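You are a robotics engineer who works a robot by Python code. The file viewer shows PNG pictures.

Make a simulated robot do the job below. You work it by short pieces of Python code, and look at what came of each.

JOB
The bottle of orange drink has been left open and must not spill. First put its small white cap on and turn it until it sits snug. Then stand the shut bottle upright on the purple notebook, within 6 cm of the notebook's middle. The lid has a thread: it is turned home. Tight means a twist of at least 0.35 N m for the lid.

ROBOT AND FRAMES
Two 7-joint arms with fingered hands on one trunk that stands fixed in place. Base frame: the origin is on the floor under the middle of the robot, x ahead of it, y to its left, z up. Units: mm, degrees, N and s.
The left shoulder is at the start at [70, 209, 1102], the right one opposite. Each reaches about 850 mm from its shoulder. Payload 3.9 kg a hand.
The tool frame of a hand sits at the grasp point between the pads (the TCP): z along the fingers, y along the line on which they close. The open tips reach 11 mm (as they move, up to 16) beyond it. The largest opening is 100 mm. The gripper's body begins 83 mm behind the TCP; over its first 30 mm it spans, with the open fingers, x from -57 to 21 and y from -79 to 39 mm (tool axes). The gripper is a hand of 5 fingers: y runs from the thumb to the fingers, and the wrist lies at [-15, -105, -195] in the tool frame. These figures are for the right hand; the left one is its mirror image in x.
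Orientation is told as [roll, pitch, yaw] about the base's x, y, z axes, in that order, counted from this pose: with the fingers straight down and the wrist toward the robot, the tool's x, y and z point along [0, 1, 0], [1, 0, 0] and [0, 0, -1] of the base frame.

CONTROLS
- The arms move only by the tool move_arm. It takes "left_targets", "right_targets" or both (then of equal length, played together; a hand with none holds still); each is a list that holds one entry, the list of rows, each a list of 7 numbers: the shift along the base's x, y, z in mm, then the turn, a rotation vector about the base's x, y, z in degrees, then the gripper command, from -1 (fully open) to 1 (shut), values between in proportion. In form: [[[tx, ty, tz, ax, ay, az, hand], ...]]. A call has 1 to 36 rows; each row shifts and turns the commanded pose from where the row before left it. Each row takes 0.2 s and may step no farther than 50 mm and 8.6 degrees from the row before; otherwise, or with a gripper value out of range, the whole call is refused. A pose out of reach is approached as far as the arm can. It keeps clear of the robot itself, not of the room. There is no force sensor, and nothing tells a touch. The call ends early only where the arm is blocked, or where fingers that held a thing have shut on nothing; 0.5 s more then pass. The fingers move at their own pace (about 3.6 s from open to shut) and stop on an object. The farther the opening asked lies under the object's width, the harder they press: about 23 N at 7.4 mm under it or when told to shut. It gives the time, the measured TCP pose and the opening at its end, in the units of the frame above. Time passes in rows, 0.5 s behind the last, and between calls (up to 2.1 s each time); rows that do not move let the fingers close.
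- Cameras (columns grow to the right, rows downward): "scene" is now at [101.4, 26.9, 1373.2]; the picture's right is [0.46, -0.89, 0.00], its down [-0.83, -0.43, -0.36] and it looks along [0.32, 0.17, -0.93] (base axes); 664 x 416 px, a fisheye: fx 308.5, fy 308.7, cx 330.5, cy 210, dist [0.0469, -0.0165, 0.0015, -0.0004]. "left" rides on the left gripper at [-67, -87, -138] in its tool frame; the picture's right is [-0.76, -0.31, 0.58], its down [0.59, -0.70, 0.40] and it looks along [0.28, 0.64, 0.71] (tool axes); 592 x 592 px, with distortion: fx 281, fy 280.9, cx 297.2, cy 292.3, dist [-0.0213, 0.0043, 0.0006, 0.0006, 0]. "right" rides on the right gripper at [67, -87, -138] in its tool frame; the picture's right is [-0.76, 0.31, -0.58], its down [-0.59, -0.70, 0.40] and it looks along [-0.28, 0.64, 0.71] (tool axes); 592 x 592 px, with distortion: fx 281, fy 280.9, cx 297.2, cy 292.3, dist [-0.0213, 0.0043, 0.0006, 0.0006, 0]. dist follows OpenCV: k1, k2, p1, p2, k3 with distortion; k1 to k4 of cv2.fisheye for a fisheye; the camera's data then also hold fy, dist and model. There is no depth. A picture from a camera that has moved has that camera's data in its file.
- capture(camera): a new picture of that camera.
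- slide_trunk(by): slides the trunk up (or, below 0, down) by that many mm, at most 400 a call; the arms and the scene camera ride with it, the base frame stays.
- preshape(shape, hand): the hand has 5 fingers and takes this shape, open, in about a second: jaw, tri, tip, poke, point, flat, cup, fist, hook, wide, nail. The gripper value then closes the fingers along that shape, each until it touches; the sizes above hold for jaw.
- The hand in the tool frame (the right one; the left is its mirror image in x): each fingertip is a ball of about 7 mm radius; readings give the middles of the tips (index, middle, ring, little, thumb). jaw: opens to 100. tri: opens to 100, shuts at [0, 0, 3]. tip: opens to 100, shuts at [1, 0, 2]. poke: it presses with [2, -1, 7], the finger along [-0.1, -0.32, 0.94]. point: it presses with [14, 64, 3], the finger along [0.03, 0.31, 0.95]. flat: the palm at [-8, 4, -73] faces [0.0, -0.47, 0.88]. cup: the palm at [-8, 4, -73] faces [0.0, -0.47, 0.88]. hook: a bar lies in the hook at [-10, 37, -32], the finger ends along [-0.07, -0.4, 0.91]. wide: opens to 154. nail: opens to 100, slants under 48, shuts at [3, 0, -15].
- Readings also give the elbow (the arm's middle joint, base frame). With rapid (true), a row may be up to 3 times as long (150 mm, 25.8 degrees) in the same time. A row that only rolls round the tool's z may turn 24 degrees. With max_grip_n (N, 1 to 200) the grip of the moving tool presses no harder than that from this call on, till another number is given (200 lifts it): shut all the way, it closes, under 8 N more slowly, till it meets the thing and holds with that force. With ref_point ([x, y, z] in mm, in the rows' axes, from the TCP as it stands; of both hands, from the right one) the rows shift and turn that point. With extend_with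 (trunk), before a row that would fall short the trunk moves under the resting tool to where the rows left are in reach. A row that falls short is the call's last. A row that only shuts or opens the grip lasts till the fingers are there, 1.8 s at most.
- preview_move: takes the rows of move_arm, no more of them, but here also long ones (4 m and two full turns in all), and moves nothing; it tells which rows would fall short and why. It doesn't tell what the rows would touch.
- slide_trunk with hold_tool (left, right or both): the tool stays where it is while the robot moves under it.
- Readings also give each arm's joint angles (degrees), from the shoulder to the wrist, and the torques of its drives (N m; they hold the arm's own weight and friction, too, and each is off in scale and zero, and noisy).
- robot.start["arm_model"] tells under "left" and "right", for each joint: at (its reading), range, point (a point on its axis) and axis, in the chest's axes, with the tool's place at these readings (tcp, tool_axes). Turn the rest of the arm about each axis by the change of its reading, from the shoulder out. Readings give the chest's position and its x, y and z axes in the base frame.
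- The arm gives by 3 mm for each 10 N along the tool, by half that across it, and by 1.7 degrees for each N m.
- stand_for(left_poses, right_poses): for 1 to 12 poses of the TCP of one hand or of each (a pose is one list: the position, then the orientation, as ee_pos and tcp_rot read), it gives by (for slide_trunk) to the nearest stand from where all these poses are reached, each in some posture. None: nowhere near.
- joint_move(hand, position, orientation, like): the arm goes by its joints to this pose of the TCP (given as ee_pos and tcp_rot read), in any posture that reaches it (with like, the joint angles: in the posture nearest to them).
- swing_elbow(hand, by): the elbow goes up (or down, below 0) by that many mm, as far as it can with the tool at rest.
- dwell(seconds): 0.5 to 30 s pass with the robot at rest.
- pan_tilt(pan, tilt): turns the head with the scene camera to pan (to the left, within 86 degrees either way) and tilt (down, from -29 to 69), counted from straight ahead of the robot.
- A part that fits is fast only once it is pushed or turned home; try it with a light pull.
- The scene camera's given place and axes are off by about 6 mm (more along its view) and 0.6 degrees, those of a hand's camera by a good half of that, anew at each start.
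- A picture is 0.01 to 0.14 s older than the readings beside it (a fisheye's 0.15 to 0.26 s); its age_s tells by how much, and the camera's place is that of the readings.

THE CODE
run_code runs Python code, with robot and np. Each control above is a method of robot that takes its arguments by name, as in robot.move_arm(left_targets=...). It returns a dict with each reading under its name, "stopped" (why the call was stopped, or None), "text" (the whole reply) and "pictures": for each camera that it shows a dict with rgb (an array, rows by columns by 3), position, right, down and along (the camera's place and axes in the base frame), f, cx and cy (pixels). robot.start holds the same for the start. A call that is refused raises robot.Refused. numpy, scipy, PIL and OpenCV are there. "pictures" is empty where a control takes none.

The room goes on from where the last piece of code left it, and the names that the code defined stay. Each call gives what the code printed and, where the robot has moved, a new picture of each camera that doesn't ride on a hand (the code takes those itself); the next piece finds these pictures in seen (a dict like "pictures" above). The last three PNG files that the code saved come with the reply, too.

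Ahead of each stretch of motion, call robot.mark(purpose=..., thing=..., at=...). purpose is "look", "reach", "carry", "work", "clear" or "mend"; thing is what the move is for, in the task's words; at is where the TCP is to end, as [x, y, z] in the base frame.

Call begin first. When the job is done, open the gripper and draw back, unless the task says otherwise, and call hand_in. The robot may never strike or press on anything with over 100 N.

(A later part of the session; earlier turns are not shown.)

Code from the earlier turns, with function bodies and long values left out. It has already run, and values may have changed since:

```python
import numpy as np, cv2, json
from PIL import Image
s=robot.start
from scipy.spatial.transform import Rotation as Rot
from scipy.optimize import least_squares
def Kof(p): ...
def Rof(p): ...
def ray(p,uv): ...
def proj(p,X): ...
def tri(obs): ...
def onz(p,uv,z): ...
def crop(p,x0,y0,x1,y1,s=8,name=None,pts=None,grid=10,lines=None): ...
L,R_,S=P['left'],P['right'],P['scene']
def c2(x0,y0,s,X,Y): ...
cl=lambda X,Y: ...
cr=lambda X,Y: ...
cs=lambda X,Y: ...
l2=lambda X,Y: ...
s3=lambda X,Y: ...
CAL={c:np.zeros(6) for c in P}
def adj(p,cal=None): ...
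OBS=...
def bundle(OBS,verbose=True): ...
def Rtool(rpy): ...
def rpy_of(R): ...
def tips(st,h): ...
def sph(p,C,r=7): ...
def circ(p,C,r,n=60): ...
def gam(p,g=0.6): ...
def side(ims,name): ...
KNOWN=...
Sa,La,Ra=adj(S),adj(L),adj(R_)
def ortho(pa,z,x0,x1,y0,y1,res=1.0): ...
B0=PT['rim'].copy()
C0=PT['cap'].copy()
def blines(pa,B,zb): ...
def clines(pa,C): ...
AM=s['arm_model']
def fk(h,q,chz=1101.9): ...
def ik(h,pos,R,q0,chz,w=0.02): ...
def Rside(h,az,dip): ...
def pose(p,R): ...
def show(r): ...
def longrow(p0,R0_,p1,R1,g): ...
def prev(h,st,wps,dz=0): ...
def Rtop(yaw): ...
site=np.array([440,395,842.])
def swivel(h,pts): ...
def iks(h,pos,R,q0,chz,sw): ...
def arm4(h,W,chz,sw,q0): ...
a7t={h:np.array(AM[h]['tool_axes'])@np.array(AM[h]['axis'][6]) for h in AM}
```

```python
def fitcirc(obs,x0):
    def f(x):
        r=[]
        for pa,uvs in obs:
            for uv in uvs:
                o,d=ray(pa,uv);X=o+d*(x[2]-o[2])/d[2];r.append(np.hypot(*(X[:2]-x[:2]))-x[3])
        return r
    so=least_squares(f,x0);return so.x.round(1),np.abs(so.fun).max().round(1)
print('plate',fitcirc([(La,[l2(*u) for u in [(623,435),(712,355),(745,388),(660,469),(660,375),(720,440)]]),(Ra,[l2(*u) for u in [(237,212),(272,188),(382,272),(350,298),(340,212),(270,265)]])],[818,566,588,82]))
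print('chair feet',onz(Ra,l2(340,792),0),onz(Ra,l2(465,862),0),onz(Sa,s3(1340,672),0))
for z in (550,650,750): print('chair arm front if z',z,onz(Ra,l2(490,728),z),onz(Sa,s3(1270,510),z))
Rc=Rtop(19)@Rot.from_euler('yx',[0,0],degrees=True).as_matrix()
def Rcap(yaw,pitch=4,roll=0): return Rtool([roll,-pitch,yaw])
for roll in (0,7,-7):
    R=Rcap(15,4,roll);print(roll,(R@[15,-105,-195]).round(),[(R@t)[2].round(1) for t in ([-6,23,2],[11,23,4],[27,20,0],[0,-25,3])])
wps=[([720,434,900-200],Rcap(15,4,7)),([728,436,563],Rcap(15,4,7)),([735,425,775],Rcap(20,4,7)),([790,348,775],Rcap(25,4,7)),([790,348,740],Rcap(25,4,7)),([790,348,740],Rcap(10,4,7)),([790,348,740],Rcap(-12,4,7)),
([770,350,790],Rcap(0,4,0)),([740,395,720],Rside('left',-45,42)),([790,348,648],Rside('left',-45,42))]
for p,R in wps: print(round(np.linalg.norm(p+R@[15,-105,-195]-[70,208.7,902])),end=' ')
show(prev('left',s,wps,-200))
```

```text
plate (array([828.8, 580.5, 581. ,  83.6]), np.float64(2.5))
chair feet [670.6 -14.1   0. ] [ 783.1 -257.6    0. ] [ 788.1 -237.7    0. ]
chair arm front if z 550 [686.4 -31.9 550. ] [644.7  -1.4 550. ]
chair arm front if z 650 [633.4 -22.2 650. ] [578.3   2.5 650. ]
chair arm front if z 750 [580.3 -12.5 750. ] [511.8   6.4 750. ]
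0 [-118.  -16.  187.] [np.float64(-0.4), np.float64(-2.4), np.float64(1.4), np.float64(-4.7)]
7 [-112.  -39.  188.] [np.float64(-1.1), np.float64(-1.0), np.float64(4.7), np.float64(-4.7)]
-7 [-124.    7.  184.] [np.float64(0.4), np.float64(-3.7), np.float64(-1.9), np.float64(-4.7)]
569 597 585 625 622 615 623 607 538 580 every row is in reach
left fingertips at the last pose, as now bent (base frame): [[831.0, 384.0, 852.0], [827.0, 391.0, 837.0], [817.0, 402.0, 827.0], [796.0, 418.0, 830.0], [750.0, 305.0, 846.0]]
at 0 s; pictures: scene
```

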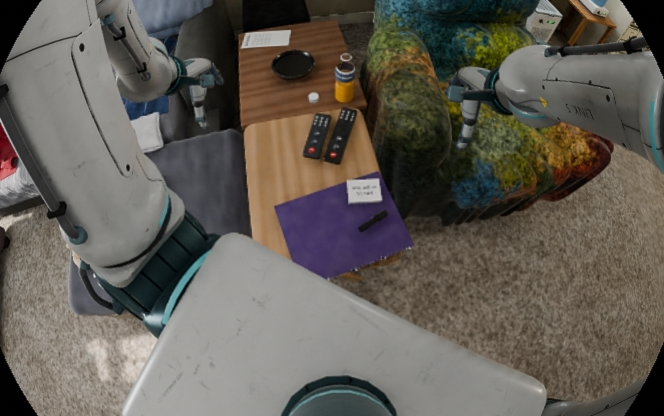

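```python
from scipy.spatial.transform import Slerp
CMD={h:[np.array(s[h+'_ee_pos'],float),Rtool(s[h+'_tcp_rot']),-1.0] for h in('left','right')}
ST=s
def gof(w): return 1-w/50.
def plan(h,wps,g=None,vmax=42,wmax=7.5,n=None,blend=0.25,nmin=2):
    p0,Rr,g0=CMD[h];ps=[p0]+[np.array(w[0],float) for w in wps];Rs=Rot.from_matrix([Rr]+[w[1] for w in wps])
    d=[max(np.linalg.norm(ps[i+1]-ps[i])/vmax,np.degrees((Rs[i+1]*Rs[i].inv()).magnitude())/wmax,1e-4) for i in range(len(wps))]
    T=np.r_[0,np.cumsum(d)];sl=Slerp(T,Rs);ps=np.array(ps)
    if n is None: n=max(nmin,int(np.ceil(T[-1]+2)))
    w=np.minimum(1,np.minimum(np.arange(1,n+1),np.arange(n,0,-1))/3.);u=np.cumsum(w)/w.sum()*T[-1];u[-1]=T[-1]
    out=[]
    for t in u:
        b=min(blend*min(d)*2,t,T[-1]-t);tt=np.clip(np.linspace(t-b,t+b,9),0,T[-1])
        out.append((np.array([np.interp(tt,T,ps[:,k]).mean() for k in range(3)]),sl(tt).mean().as_matrix(),g0 if g is None else g))
    return out
def torows(h,poses):
    p,R,_=CMD[h];rows=[]
    for p1,R1,g in poses: rows.append(longrow(p,R,p1,R1,g));p,R=p1,R1
    return rows
def rep(r,hs=('left','right')):
    print('t',r['time_s'],'stopped',r['stopped'],'chest',r['chest position'])
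    for h in hs: print(h,*[f"{k}={r[h+'_'+k]}" for k in('ee_pos','tcp_rot','opening','elbow','joint angles','joint torques','fingertips')],sep='\n  ');print('  cmd',CMD[h][0].round(1),rpy_of(CMD[h][1]).round(1))
    for l in r['text'].split('\n'):
        if not l.startswith(('left_','right_','time_s','trunk travel','chest','head pan')): print(' !',l)
def go(verbose=True,**kw):
    global ST
    hs=[h for h in('left','right') if h in kw];ps={h:kw.pop(h) for h in hs}
    r=robot.move_arm(**{h+'_targets':[torows(h,ps[h])] for h in hs},**kw)
    for h in hs: CMD[h]=list(ps[h][-1])
    ST=r
    if verbose: rep(r,hs)
    return r
def pv(**kw): 
    t=robot.preview_move(**{h+'_targets':[torows(h,v)] for h,v in kw.items()})['text'].split('\n')[0];print(t);return t.startswith('every')
def cap_(c):
    r=robot.capture(camera=c);p=r['pictures'][c];p['cam']=c;p['st']=ST;return p
RC=Rcap(15,3.5,8)
robot.mark(purpose='reach',thing='small white cap',at=[728,436,567])
pl=plan('left',[([715,432,870],RC)],g=gof(58))
if pv(left=pl):
    go(left=pl)
    L1=cap_('left');Image.fromarray(L1['rgb']).resize((1184,1184),Image.LANCZOS).save('l.png')
```

```text
every row is in reach
t 2.9 stopped None chest [-0.3, -0.5, 1101.6]
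left
  ee_pos=[714.8, 430.2, 869.7]
  tcp_rot=[7.8, -3.4, 15.3]
  opening=57.2
  elbow=[353.1, 200.3, 1175.4]
  joint angles=[108.7, -6.0, -47.2, 62.1, -114.7, 32.9, 127.8]
  joint torques=[21.39, -0.69, -6.47, -5.2, 0.36, -0.58, -0.04]
  fingertips=[[-6.2, 36.4, 4.3], [11.6, 35.7, 3.8], [26.0, 36.6, 0.7], [42.1, 37.4, -14.4], [-0.1, -36.7, 3.4]]
  cmd [715. 432. 870.] [ 8.  -3.5 15. ]
 ! left joints allow a turn about the tool's z of: [50.0, -20.0]
at 3 s; pictures: scene, l.png
```

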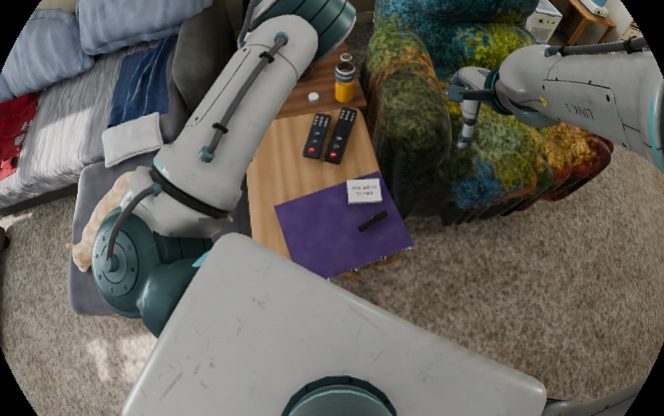

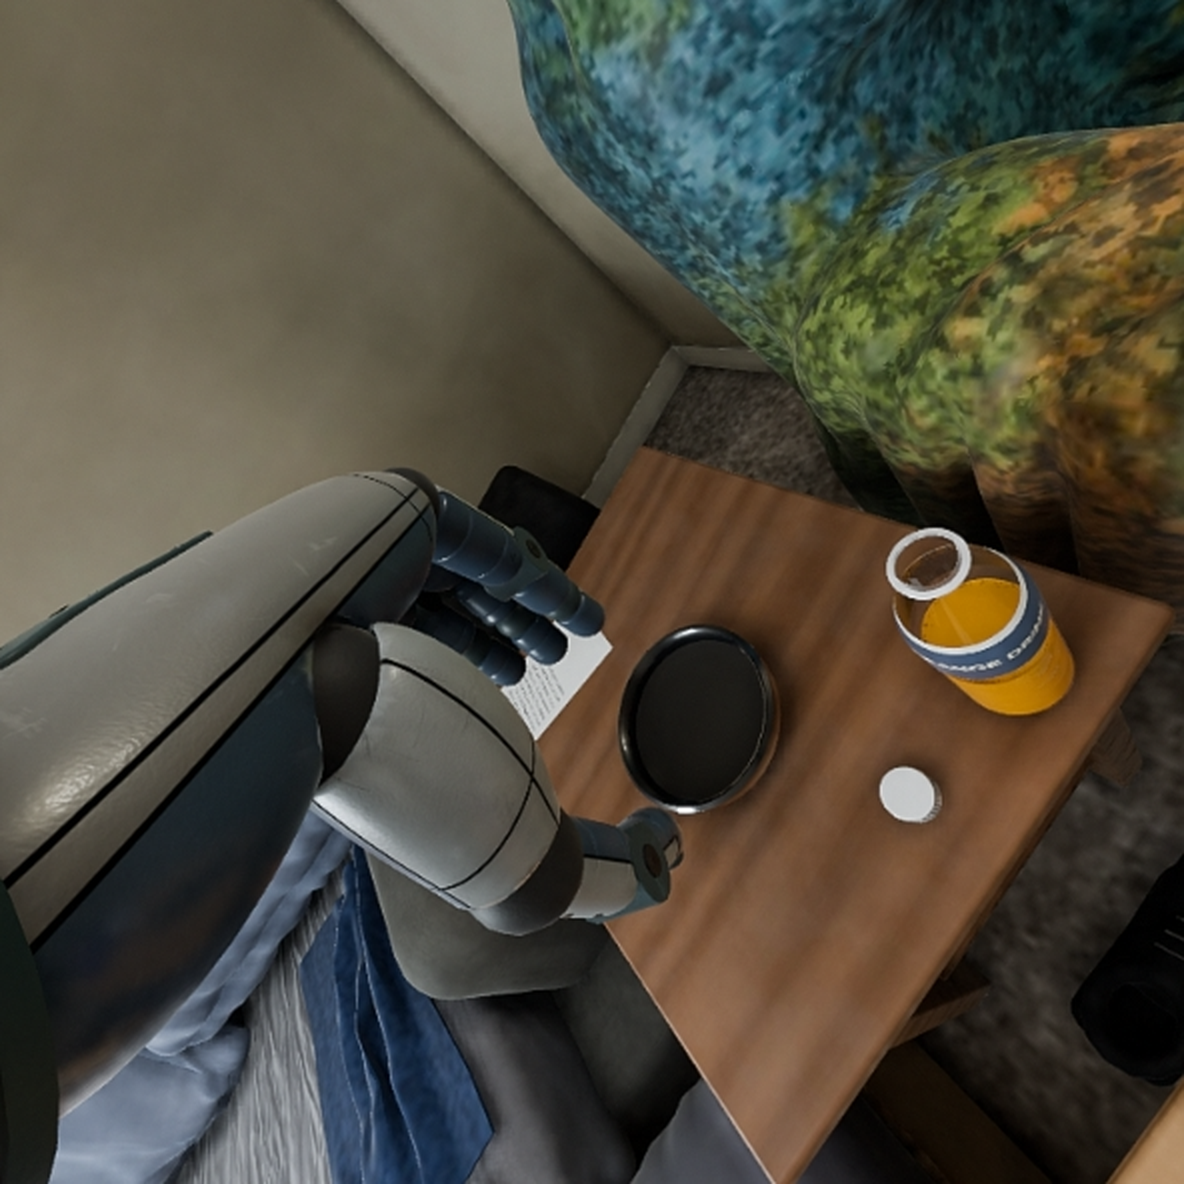

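```python
L1a=adj(L1)
crop(gam(L1,.8),425,250,550,425,7,'l.png',lines=[circ(L1a,B0,17)]+clines(L1a,C0)+[circ(L1a,[B0[0],B0[1],554],31)])
crop(gam(L1,.8),435,255,515,335,14,'l2.png')
```

```text
at 3 s; pictures: l.png, l2.png
```

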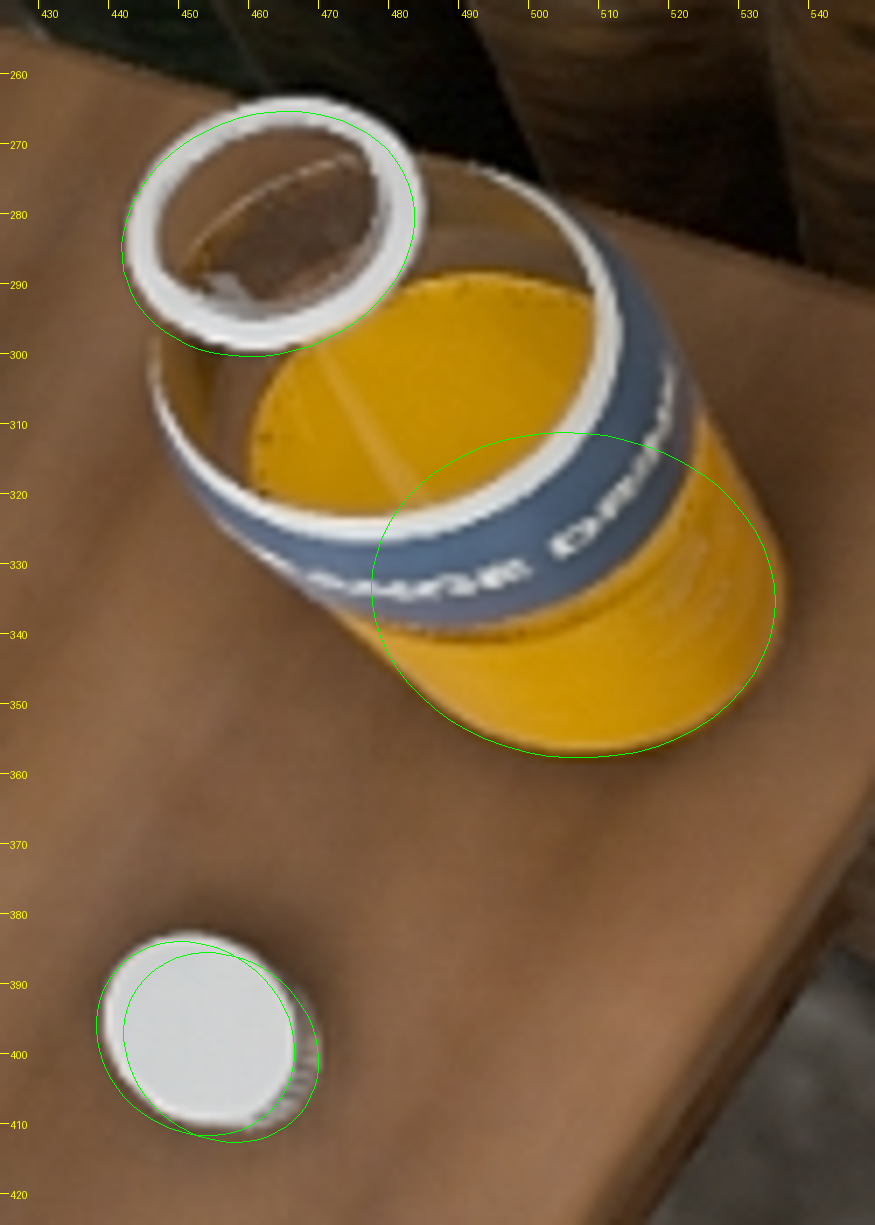

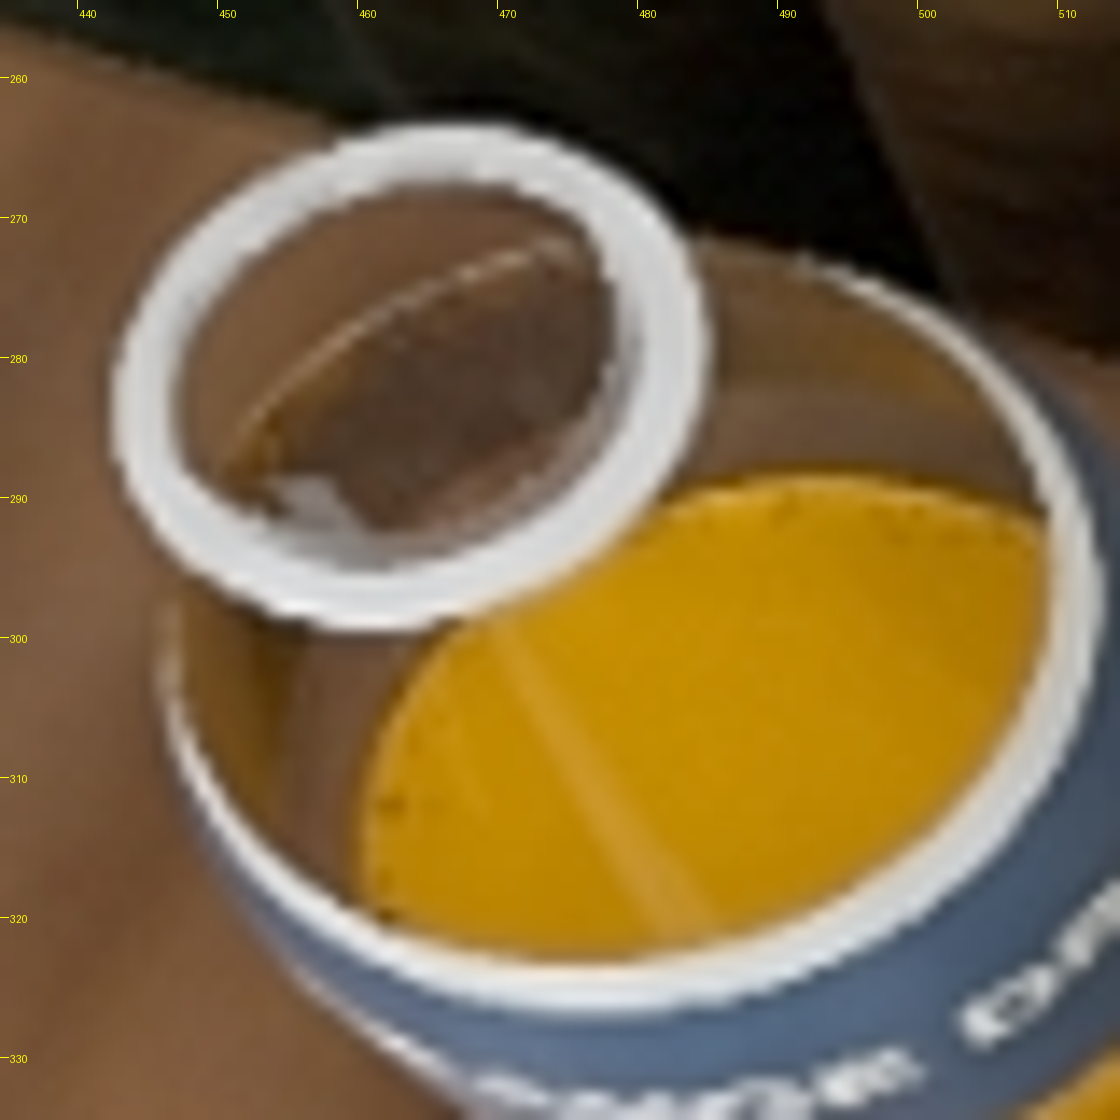

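```python
def slide(by):
    global ST
    z0=ST['chest position'][2];r=robot.slide_trunk(by=by);ST=r
    for h in CMD: CMD[h][0]=CMD[h][0]+[0,0,by]
    rep(r);return r
slide(-200)
L2=cap_('left');R2=cap_('right');S2=cap_('scene')
Image.fromarray(L2['rgb']).resize((1184,1184),Image.LANCZOS).save('l.png')
Image.fromarray(R2['rgb']).resize((1184,1184),Image.LANCZOS).save('r.png')
```

```text
t 5.9 stopped None chest [-0.4, -1.4, 901.9]
left
  ee_pos=[714.5, 431.1, 669.1]
  tcp_rot=[7.9, -3.4, 15.3]
  opening=57.2
  elbow=[350.5, 203.0, 977.6]
  joint angles=[109.2, -5.6, -46.3, 62.3, -115.5, 32.3, 128.0]
  joint torques=[20.49, -0.6, -6.15, -5.86, 0.31, -0.6, 0.03]
  fingertips=[[-6.2, 36.4, 4.3], [11.6, 35.7, 3.8], [26.0, 36.6, 0.7], [42.1, 37.4, -14.4], [-0.1, -36.7, 3.4]]
  cmd [715. 432. 670.] [ 8.  -3.5 15. ]
right
  ee_pos=[499.3, 0.0, 767.4]
  tcp_rot=[0.0, -0.1, 25.4]
  opening=99.7
  elbow=[147.2, -119.8, 1167.1]
  joint angles=[169.3, -16.1, 18.8, 117.5, 55.8, -16.6, -42.3]
  joint torques=[9.73, 6.31, -1.8, -6.16, 0.13, 0.6, 0.04]
  fingertips=[[5.5, 54.7, 0.5], [-11.3, 56.7, 4.3], [-28.1, 56.6, 0.5], [-43.2, 53.1, -21.5], [0.2, -58.0, 2.9]]
  cmd [499.5  -0.1 765.6] [ 0.  -0.1 25.4]
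at 6 s; pictures: scene, l.png, r.png
```

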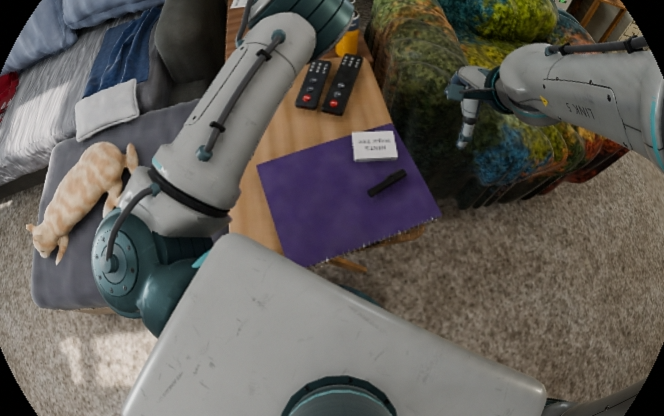

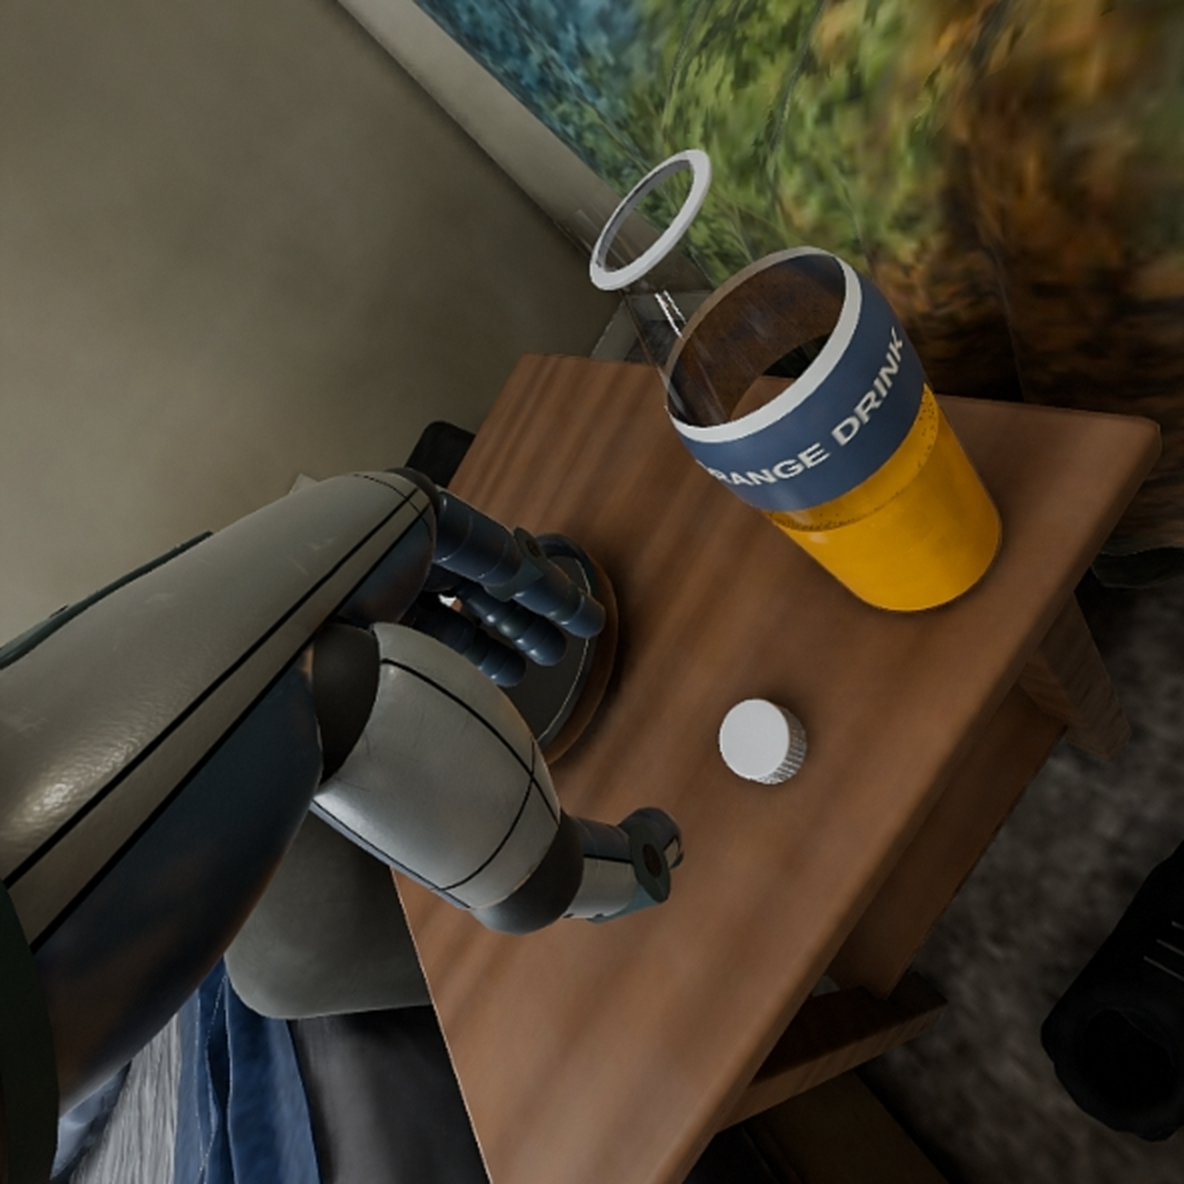

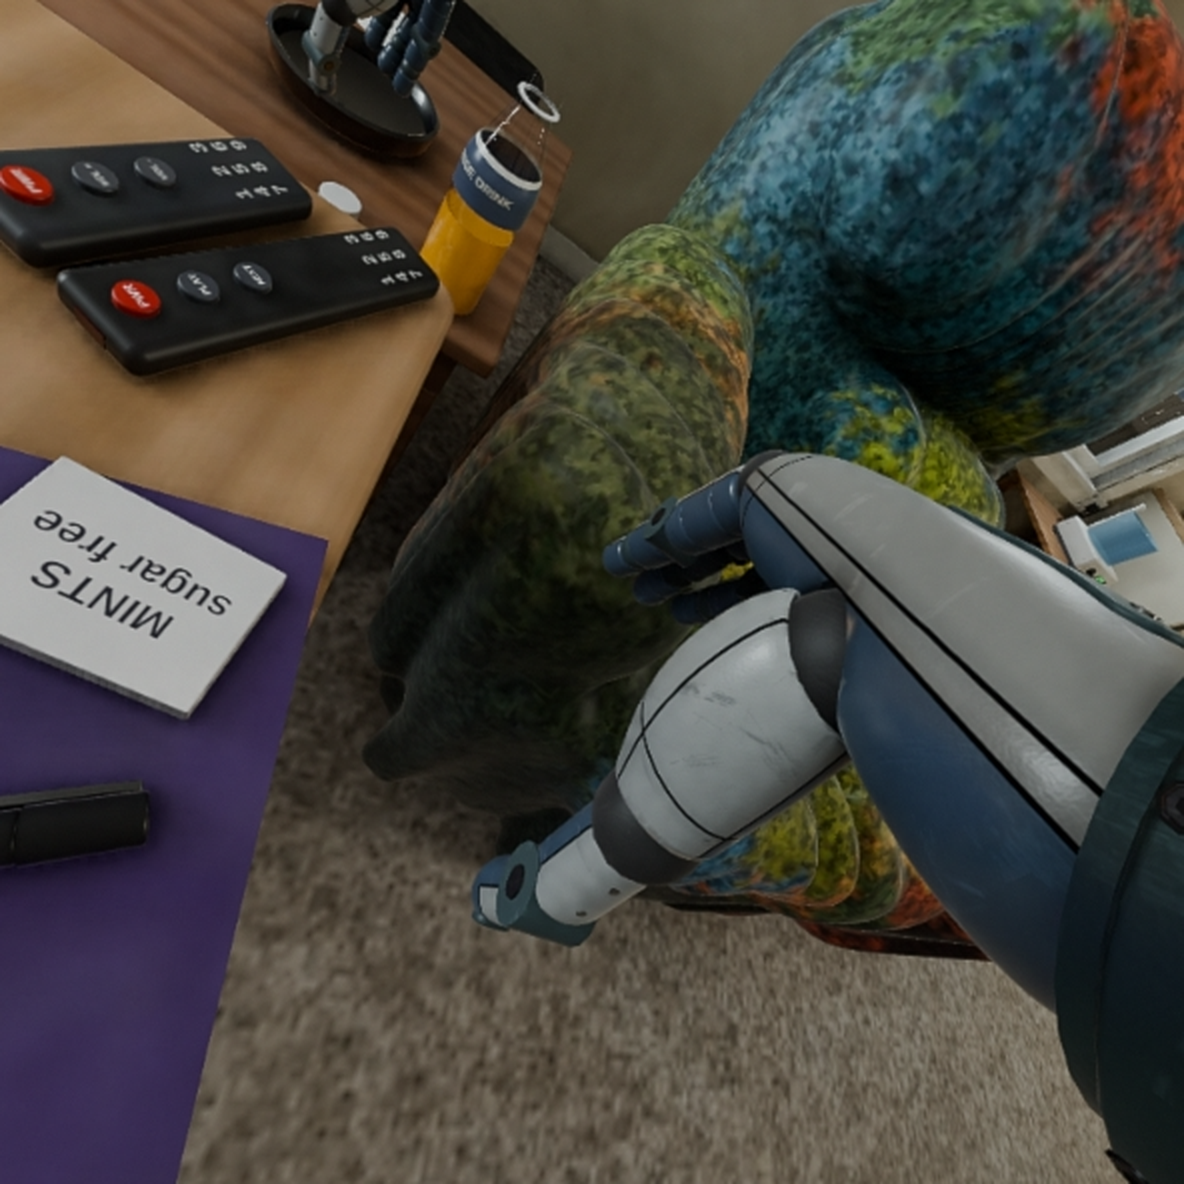

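```python
def capn(c,n=6):
    ps=[cap_(c) for _ in range(n)];p=dict(ps[-1]);p['f32']=np.mean([q['rgb'].astype(float) for q in ps],0);p['rgb']=p['f32'].round().astype(np.uint8)
    return p
L2=capn('left');R2=capn('right')
def stretch(p,lo,hi):
    q=dict(p);a=p.get('f32',p['rgb'].astype(float));q['rgb']=(np.clip((a-lo)/(hi-lo),0,1)*255).astype(np.uint8);return q
crop(stretch(L2,20,130),265,35,385,175,8,'l.png')
crop(stretch(R2,0,130),235,15,305,90,13,'r.png')
print(robot.capture(camera='scene').get('time_s'))
```

```text
None
at 6 s; pictures: l.png, r.png
```

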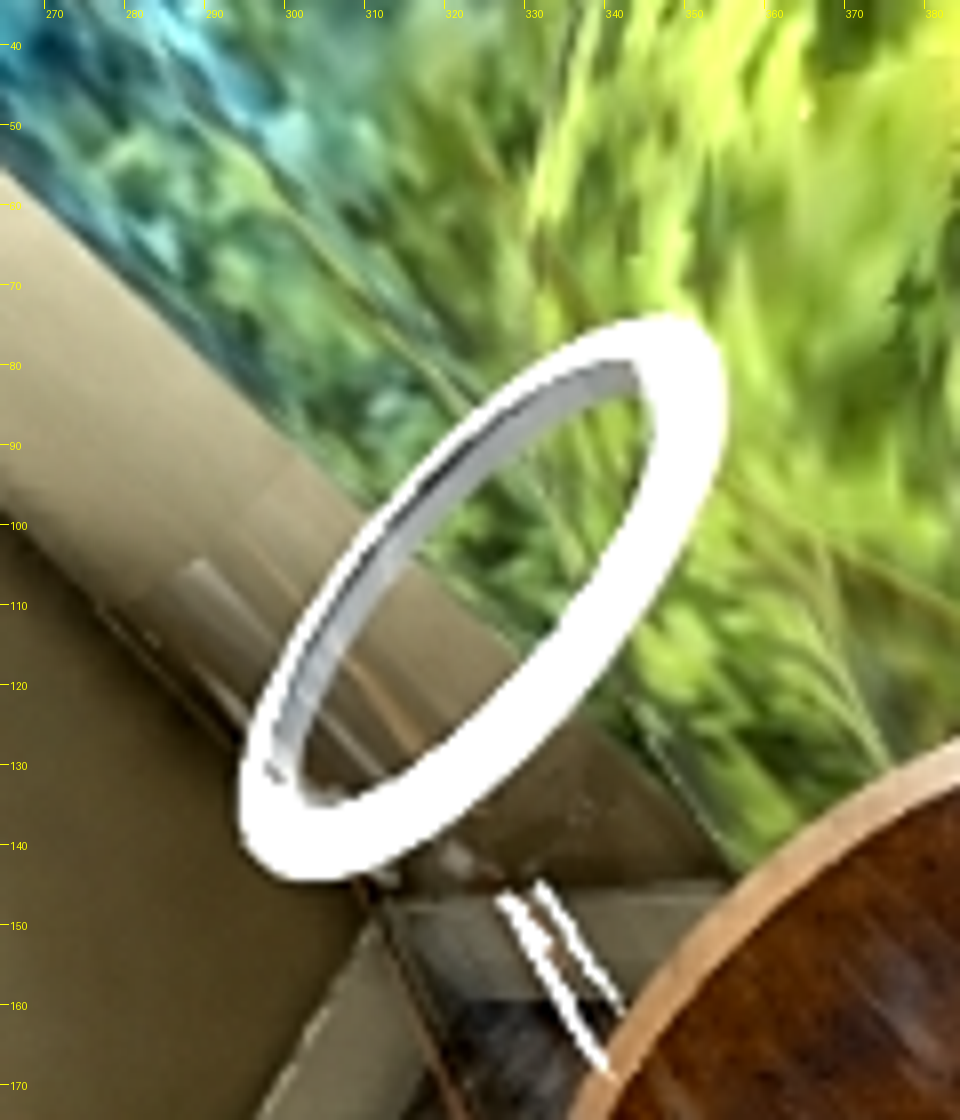

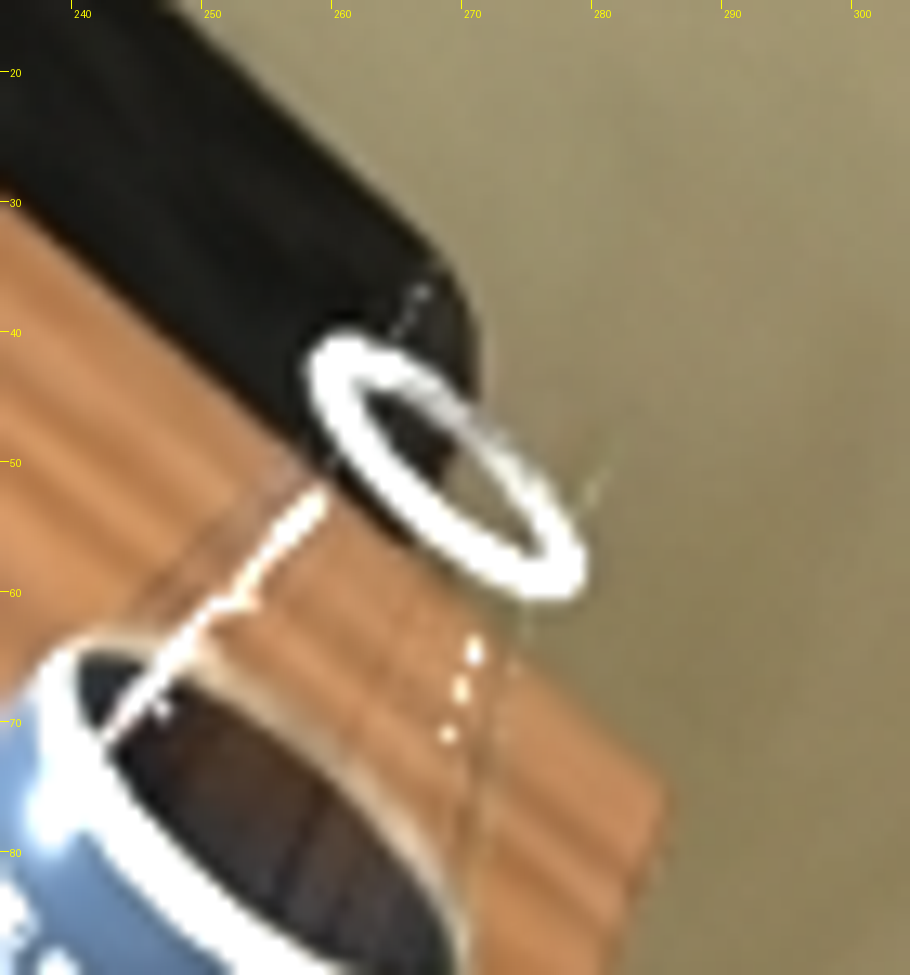

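```python
from scipy.ndimage import map_coordinates, gaussian_filter1d
from scipy.spatial import ConvexHull
def basis(n):
    n=np.array(n,float);n/=np.linalg.norm(n);a=np.cross([0,1,0],n);a/=np.linalg.norm(a);return a,np.cross(n,a),n
def circ3(C,r,n=(0,0,1),m=90):
    a,b,_=basis(n);t=np.linspace(0,2*np.pi,m);return np.array(C)+r*(np.outer(np.cos(t),a)+np.outer(np.sin(t),b))
def sil(pa,C,r,h,n=(0,0,1)):
    nn=basis(n)[2];uv=proj(pa,np.r_[circ3(C,r,n),circ3(np.array(C)-h*nn,r,n)]);return uv[ConvexHull(uv).vertices]
def resamp(poly,m):
    q=np.r_[poly,poly[:1]];d=np.r_[0,np.cumsum(np.linalg.norm(np.diff(q,axis=0),axis=1))];t=np.linspace(0,d[-1],m,endpoint=False)
    o=np.c_[np.interp(t,d,q[:,0]),np.interp(t,d,q[:,1])];tg=np.roll(o,-1,0)-np.roll(o,1,0);nr=np.c_[tg[:,1],-tg[:,0]];nr/=np.linalg.norm(nr,axis=1)[:,None]
    if ((o-o.mean(0))*nr).sum()<0:nr=-nr
    return o,nr
def edges(p,poly,w=3,m=60,thr=12):
    a=p.get('f32',p['rgb'].astype(float)).min(2);o,nr=resamp(poly,m);t=np.arange(-w,w+.01,.1);E=[]
    for q,n in zip(o,nr):
        v=map_coordinates(a,[q[1]+t*n[1],q[0]+t*n[0]],order=1);g=-gaussian_filter1d(v,5,order=1)*10;i=g.argmax()
        if g[i]>thr and 2<i<len(t)-3:E.append(q+t[i]*n)
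    return np.array(E)
def sdist(poly,E):
    e=np.roll(poly,-1,0)-poly;k=np.linalg.norm(e,axis=1)>1e-6;nr=np.c_[e[k,1],-e[k,0]];nr/=np.linalg.norm(nr,axis=1)[:,None];pp=poly[k]
    if ((pp-pp.mean(0))*nr).sum()<0:nr=-nr
    return (E@nr.T-(pp*nr).sum(1)).max(1)
def fitview(p,C,r,h,n=(0,0,1),w=4,keep=None,thr=12):
    pa=adj(p);C=np.array(C,float)
    for ww in (w,2):
        E=edges(p,sil(pa,C,r,h,n),ww,thr=thr)
        if keep is not None:E=E[keep(E)]
        so=least_squares(lambda x:sdist(sil(pa,x,r,h,n),E),C,loss='cauchy',f_scale=.3);C=so.x
    return C,E,np.median(np.abs(so.fun))
ims=[]
for nm,C,r,h in(('rim',B0+[0,0,1.2],17,2.4),('cap',C0,17.2,0.01)):
    OBS[nm]=[o for o in OBS[nm] if o[0] is S]
    for p in (L,R_,L1,L2,R2):
        if nm=='cap' and p is R2: continue
        X,E,e=fitview(p,C,r,h);uv=proj(adj(p),X)[0];print(nm,p['cam'],X.round(1),len(E),round(e,2),uv.round(1));OBS[nm].append((p,tuple(uv)))
        if p is L2:u,v=uv.astype(int);ims.append(crop(p,u-45,v-45,u+45,v+45,8,pts=E,lines=[sil(adj(p),X,r,h)]))
side(ims,'a.png')
OBS['pwr1'].append((R2,l2(25,184)));OBS['pwr2'].append((R2,l2(136,297)));OBS['volm'].append((R2,l2(155,170)));OBS['volp'].append((R2,l2(95,176)));OBS['next'].append((R2,l2(252,275)))
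OBS['m1'].append((R2,l2(62,457)));OBS['m2'].append((R2,l2(286,577)));OBS['m3'].append((R2,l2(188,714)));OBS['nbfr'].append((R2,l2(327,541)))
OBS['nbnr'].append((S2,(440.5,216.5)));OBS['nbfr'].append((S2,(391.5,123.5)));OBS['nbfl']=[(S,s3(823,619)),(S2,(256.5,165.5))]
OBS['tfr']+=[(L1,l2(642,446)),(L2,l2(523,353))];OBS['paper'].append((L1,l2(613,647)))
OBS.pop('tnr')
PT=bundle(OBS)
```

```text
rim left [801.  348.7 725.2] 60 0.1 [425. 107.]
rim right [793.7 351.3 728.7] 60 0.11 [217.9 151.4]
rim left [791.8 347.3 730.4] 60 0.18 [462.5 280.7]
rim left [796.  349.4 729.8] 60 0.14 [320.7 108.4]
rim right [804.7 359.4 721.9] 60 0.1 [269.3  49.6]
cap left [728.9 436.6 566.2] 60 0.09 [406.  217.5]
cap right [730.5 437.6 563.5] 60 0.09 [147.3 176.7]
cap left [731.1 436.6 558.9] 60 0.1 [452.7 396.3]
cap left [730.5 438.6 561. ] 60 0.14 [375.9 368.5]
scene [-3.7   0.9   5.15  0.43 -0.48 -0.2 ] [2.8  1.84 2.75 0.14 0.2  0.15]
left [ 3.07 -4.88  8.23  0.12 -0.14  0.63] [0.56 0.62 1.28 0.11 0.1  0.1 ]
right [ 0.37  0.61  1.02 -0.49 -0.01 -0.03] [0.52 0.87 1.55 0.13 0.07 0.09]
rim [791.4 349.3 729.1] [1.1 0.9 1.1] [0.4, 1.0, 0.4, 0.2, 0.4, 1.5]
cap [730.4 439.4 561. ] [1.1 1.4 2.3] [0.1, 0.2, 0.8, 0.2, 0.5]
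pwr1 [472.  290.8 672.6] [1.  1.1 1.6] [0.2, 1.5, 0.4, 0.4]
pwr2 [486.1 235.4 670.2] [1.4 2.2 3. ] [0.4, 0.6, 0.1]
tfr [1205.2  596.5  550. ] [6.8 3.4 4.4] [0.4, 0.3, 0.7, 0.7, 0.9]
tfl [948.  950.9 538.2] [ 7.6 10.8  8. ] [0.9, 0.4, 0.8]
nbfr [500.3 106.5 666.5] [2.1 1.4 4. ] [1.9, 0.5, 0.2, 0.3]
nbnr [358.9 -54.  661.6] [1.3 1.1 4. ] [0.1, 0.8, 0.3]
m1 [432.8 167.3 670.8] [1.2 1.5 3.1] [0.4, 1.3, 0.4]
m2 [476.4  97.4 668.5] [2.  1.5 5. ] [0.5, 0.9, 0.3]
m3 [423.5  64.5 670.9] [1.5 1.3 6.7] [1.7, 0.7, 0.6]
m4 [381.6 136.1 671.5] [1.2 1.5 5.3] [0.2, 0.4]
paper [954.  688.5 545. ] [3.6 3.7 4.1] [0.2, 0.2, 0.8, 0.1]
paper2 [1051.3  738.1  545.1] [6.8 5.6 5.4] [0.1, 0.0, 0.2]
volm [525.  304.9 673.5] [1.1 1.1 1.6] [0.4, 0.6, 0.4]
volp [498.6 297.8 673.3] [1.  1.1 1.6] [0.2, 0.9, 0.4]
next [538.6 243.8 672.7] [1.1 1.1 1.6] [0.2, 0.8, 0.2]
nbfl [289.8 295.5 664.9] [ 4.7  6.1 13. ] [0.3, 0.3]
at 6 s; pictures: a.png
```

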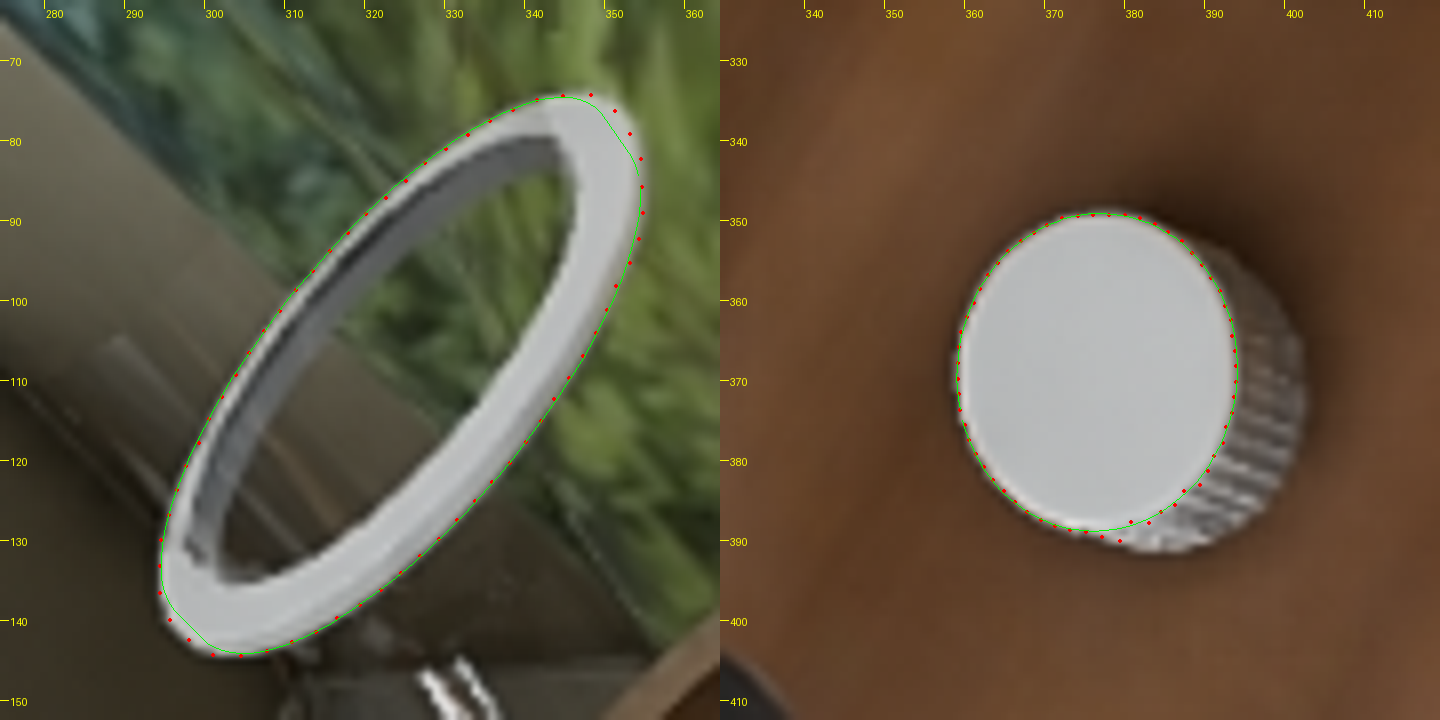

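```python
robot.mark(purpose='reach',thing='small white cap',at=[730,437,561])
pl=plan('left',[([730,437,600],RC)],vmax=30)
if pv(left=pl):
    go(left=pl)
    L3=capn('left',3);Image.fromarray(L3['rgb']).resize((1184,1184),Image.LANCZOS).save('l.png')
```

```text
every row is in reach
t 7.2 stopped None chest [-0.3, -1.2, 901.8]
left
  ee_pos=[730.3, 436.8, 601.1]
  tcp_rot=[7.8, -3.3, 15.2]
  opening=57.2
  elbow=[362.2, 222.0, 919.0]
  joint angles=[97.3, -1.4, -47.5, 50.2, -113.4, 29.6, 132.8]
  joint torques=[22.37, -0.52, -5.75, -4.43, 0.3, -0.61, -0.02]
  fingertips=[[-6.2, 36.4, 4.3], [11.6, 35.7, 3.8], [26.0, 36.6, 0.7], [42.1, 37.4, -14.4], [-0.1, -36.7, 3.4]]
  cmd [730. 437. 600.] [ 8.  -3.5 15. ]
 ! left joints allow a turn about the tool's z of: [30.0, -20.0]
at 7 s; pictures: scene, l.png
```

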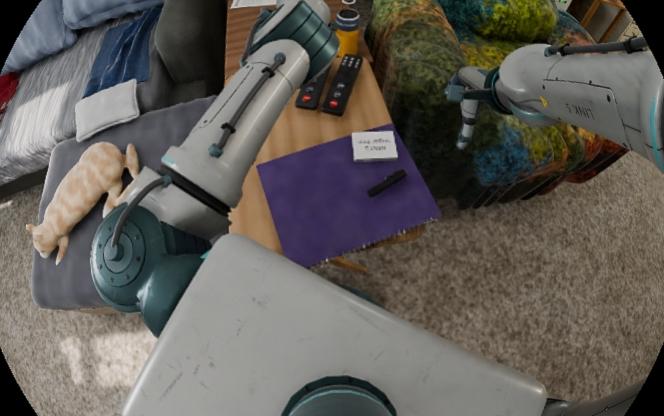

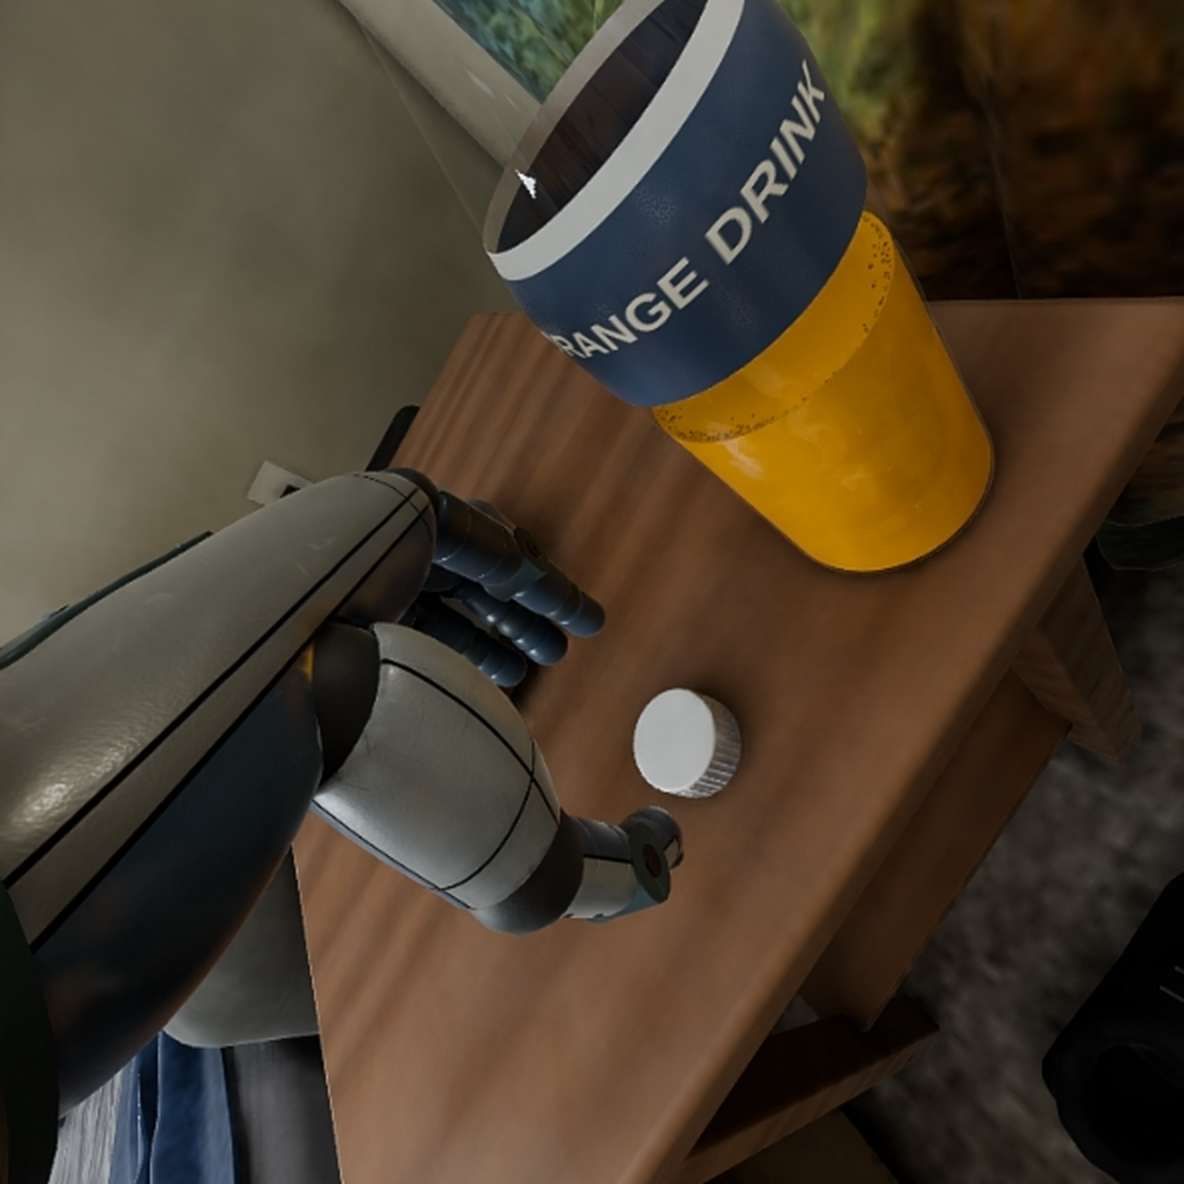

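```python
ED={'cap':[],'rim':[]}
for p in (L,R_,L1,L2,L3):
    X,E,e=fitview(p,PT['cap'],17.2,.01);ED['cap'].append((p,E));print(X.round(1),e)
for p in (L,R_,L1,L2,R2):
    X,E,e=fitview(p,PT['rim'],17,2.0);ED['rim'].append((p,E))
def adj2(p,cal,d):
    q=dict(p);R=Rot.from_rotvec(np.radians(d[3:])).as_matrix();q['position']=np.array(p['position'])+d[:3]
    q['right'],q['down'],q['along']=(R@Rof(p)).T;return adj(q,cal)
def ringsil(pa,C,r,t,n=(0,0,1)):
    nn=basis(n)[2];P_=np.concatenate([circ3(np.array(C)+nn*t*np.sin(a),r-t+t*np.cos(a),n,72) for a in np.linspace(-np.pi/2,np.pi/2,7)]);uv=proj(pa,P_);return uv[ConvexHull(uv).vertices]
def bundle2():
    cams=['scene','left','right'];O={n:(v if n not in ED else [o for o in v if o[0] is S]) for n,v in OBS.items()};names=list(O)
    sig={'scene':[4,4,6,.4,.4,.4],'left':[2.5,2.5,4,.3,.3,.3],'right':[2.5,2.5,4,.3,.3,.3]}
    pics={}
    for i,n in enumerate(names):
        for p,uv in O[n]: pics.setdefault(id(p),[p,[],[]]); pics[id(p)][1].append(i); pics[id(p)][2].append(uv)
    for n in ED:
        for p,E in ED[n]: pics.setdefault(id(p),[p,[],[]])
    ids=list(pics);n0=18+6*len(ids)
    def f(x):
        cal={c:x[6*i:6*i+6] for i,c in enumerate(cams)};D=x[18:n0].reshape(-1,6);rc,rr,tt,b=x[n0:n0+4];X=x[n0+4:].reshape(-1,3);r=[]
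        A={k:adj2(pics[k][0],cal,D[i]) for i,k in enumerate(ids)}
        for k,(p,ii,uv) in pics.items():
            if ii:r.append(((proj(A[k],X[ii])-np.array(uv))/0.6).ravel())
        for p,Xk,uv,sg in KNOWN: r.append((proj(adj(p,cal),Xk)[0]-uv)/(sg*1.3))
        for p,E in ED['cap']: r.append((sdist(sil(A[id(p)],X[names.index('cap')],rc,.01),E)-b)/.6)
        for p,E in ED['rim']: r.append((sdist(ringsil(A[id(p)],X[names.index('rim')],rr,tt),E)-b)/.6)
        for c in cams: r.append(cal[c]/sig[c])
        r.append((D/[.6,.6,.6,.12,.12,.12]).ravel());r.append([b/.2])
        return np.concatenate(r)
    x0=np.r_[np.concatenate([CAL[c] for c in cams]),np.zeros(6*len(ids)),17.2,17,1.2,0,np.concatenate([PT[n] if n in PT else tri([(adj(p),uv) for p,uv in O[n]])[0] for n in names])]
    so=least_squares(f,x0,loss='soft_l1',x_scale='jac',max_nfev=12,diff_step=None);sd=np.sqrt(np.diag(np.linalg.inv(so.jac.T@so.jac)))
    for i,c in enumerate(cams): CAL[c]=so.x[6*i:6*i+6];print(c,CAL[c].round(2),sd[6*i:6*i+6].round(2))
    print(so.x[18:n0].reshape(-1,6).round(2));print('rc rr t b',so.x[n0:n0+4].round(2))
    for i,n in enumerate(names):PT[n]=so.x[n0+4+3*i:n0+7+3*i];print(n,PT[n].round(1),sd[n0+4+3*i:n0+7+3*i].round(1))
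import time;t0=time.time();bundle2();print(time.time()-t0)
L3a=adj(L3)
crop(gam(L3,.7),240,280,390,450,7,'l.png',lines=[sph(L3a,c) for c in tips(ST,'left')]+[circ(L3a,PT['cap'],17.1),circ(L3a,PT['cap']-[0,0,15],17.1)])
```

```text
[728.7 438.8 562.4] 0.08408027691760367
[729.9 436.8 562.3] 0.0936033319777998
[731.1 440.1 557.5] 0.10988183868529688
[730.9 440.8 559.4] 0.10276943583779286
[731.6 440.2 559.8] 0.10868109421576833
scene [-2.97  0.25  7.2   0.53 -0.4  -0.35] [3.09 2.11 2.85 0.21 0.26 0.18]
left [ 2.39 -5.44  6.54  0.11  0.    0.34] [0.59 0.61 1.21 0.12 0.12 0.14]
right [ 0.36  2.03  3.17 -0.21 -0.09  0.15] [0.72 0.91 1.37 0.18 0.16 0.16]
[[-0.16 -0.09 -0.02  0.01  0.02 -0.02]
 [-0.11 -0.02  0.17 -0.04 -0.01 -0.03]
 [-0.26 -0.57 -0.11 -0.08  0.03  0.  ]
 [ 0.61  1.21  0.36  0.18 -0.06  0.01]
 [-0.01  0.15 -0.21  0.07  0.02  0.06]
 [ 0.37 -0.06 -0.45 -0.05 -0.   -0.06]
 [ 0.02  0.16  0.04  0.06 -0.01  0.06]
 [-0.25 -0.19  0.03  0.01  0.04  0.01]]
rc rr t b [16.81 17.12  1.    0.14]
rim [790.9 348.4 729.6] [1.  1.  1.2]
cap [729.7 436.9 563.8] [1.  1.1 1.4]
pwr1 [472.4 288.9 676.6] [0.9 1.  1.7]
pwr2 [485.7 232.6 675.9] [1.2 1.8 2.6]
tfr [1203.   595.1  552.7] [5.9 3.1 3.8]
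tfl [941.5 942.2 545.9] [6.3 8.4 5.9]
nbfr [500.5 107.2 669.7] [2.  1.6 4.1]
nbnr [360.5 -52.9 664. ] [1.4 1.3 4.1]
m1 [433.5 165.4 676.8] [1.1 1.7 3.4]
m2 [475.5  96.6 676.2] [1.8 1.4 4.4]
m3 [424.6  65.1 676.6] [1.4 1.3 5.7]
m4 [382.7 135.2 674.2] [1.1 1.6 5.2]
paper [949.8 684.2 550.2] [3.9 3.8 4.4]
paper2 [1046.7  734.4  550.3] [6.4 5.1 5.1]
volm [524.7 302.9 677.7] [0.9 1.  1.6]
volp [498.7 295.9 677.4] [0.9 1.  1.6]
next [538.1 242.3 677.2] [1.  0.9 1.6]
nbfl [290.5 293.5 668.3] [ 4.9  6.5 14.1]
9.725949764251709
at 7 s; pictures: l.png
```

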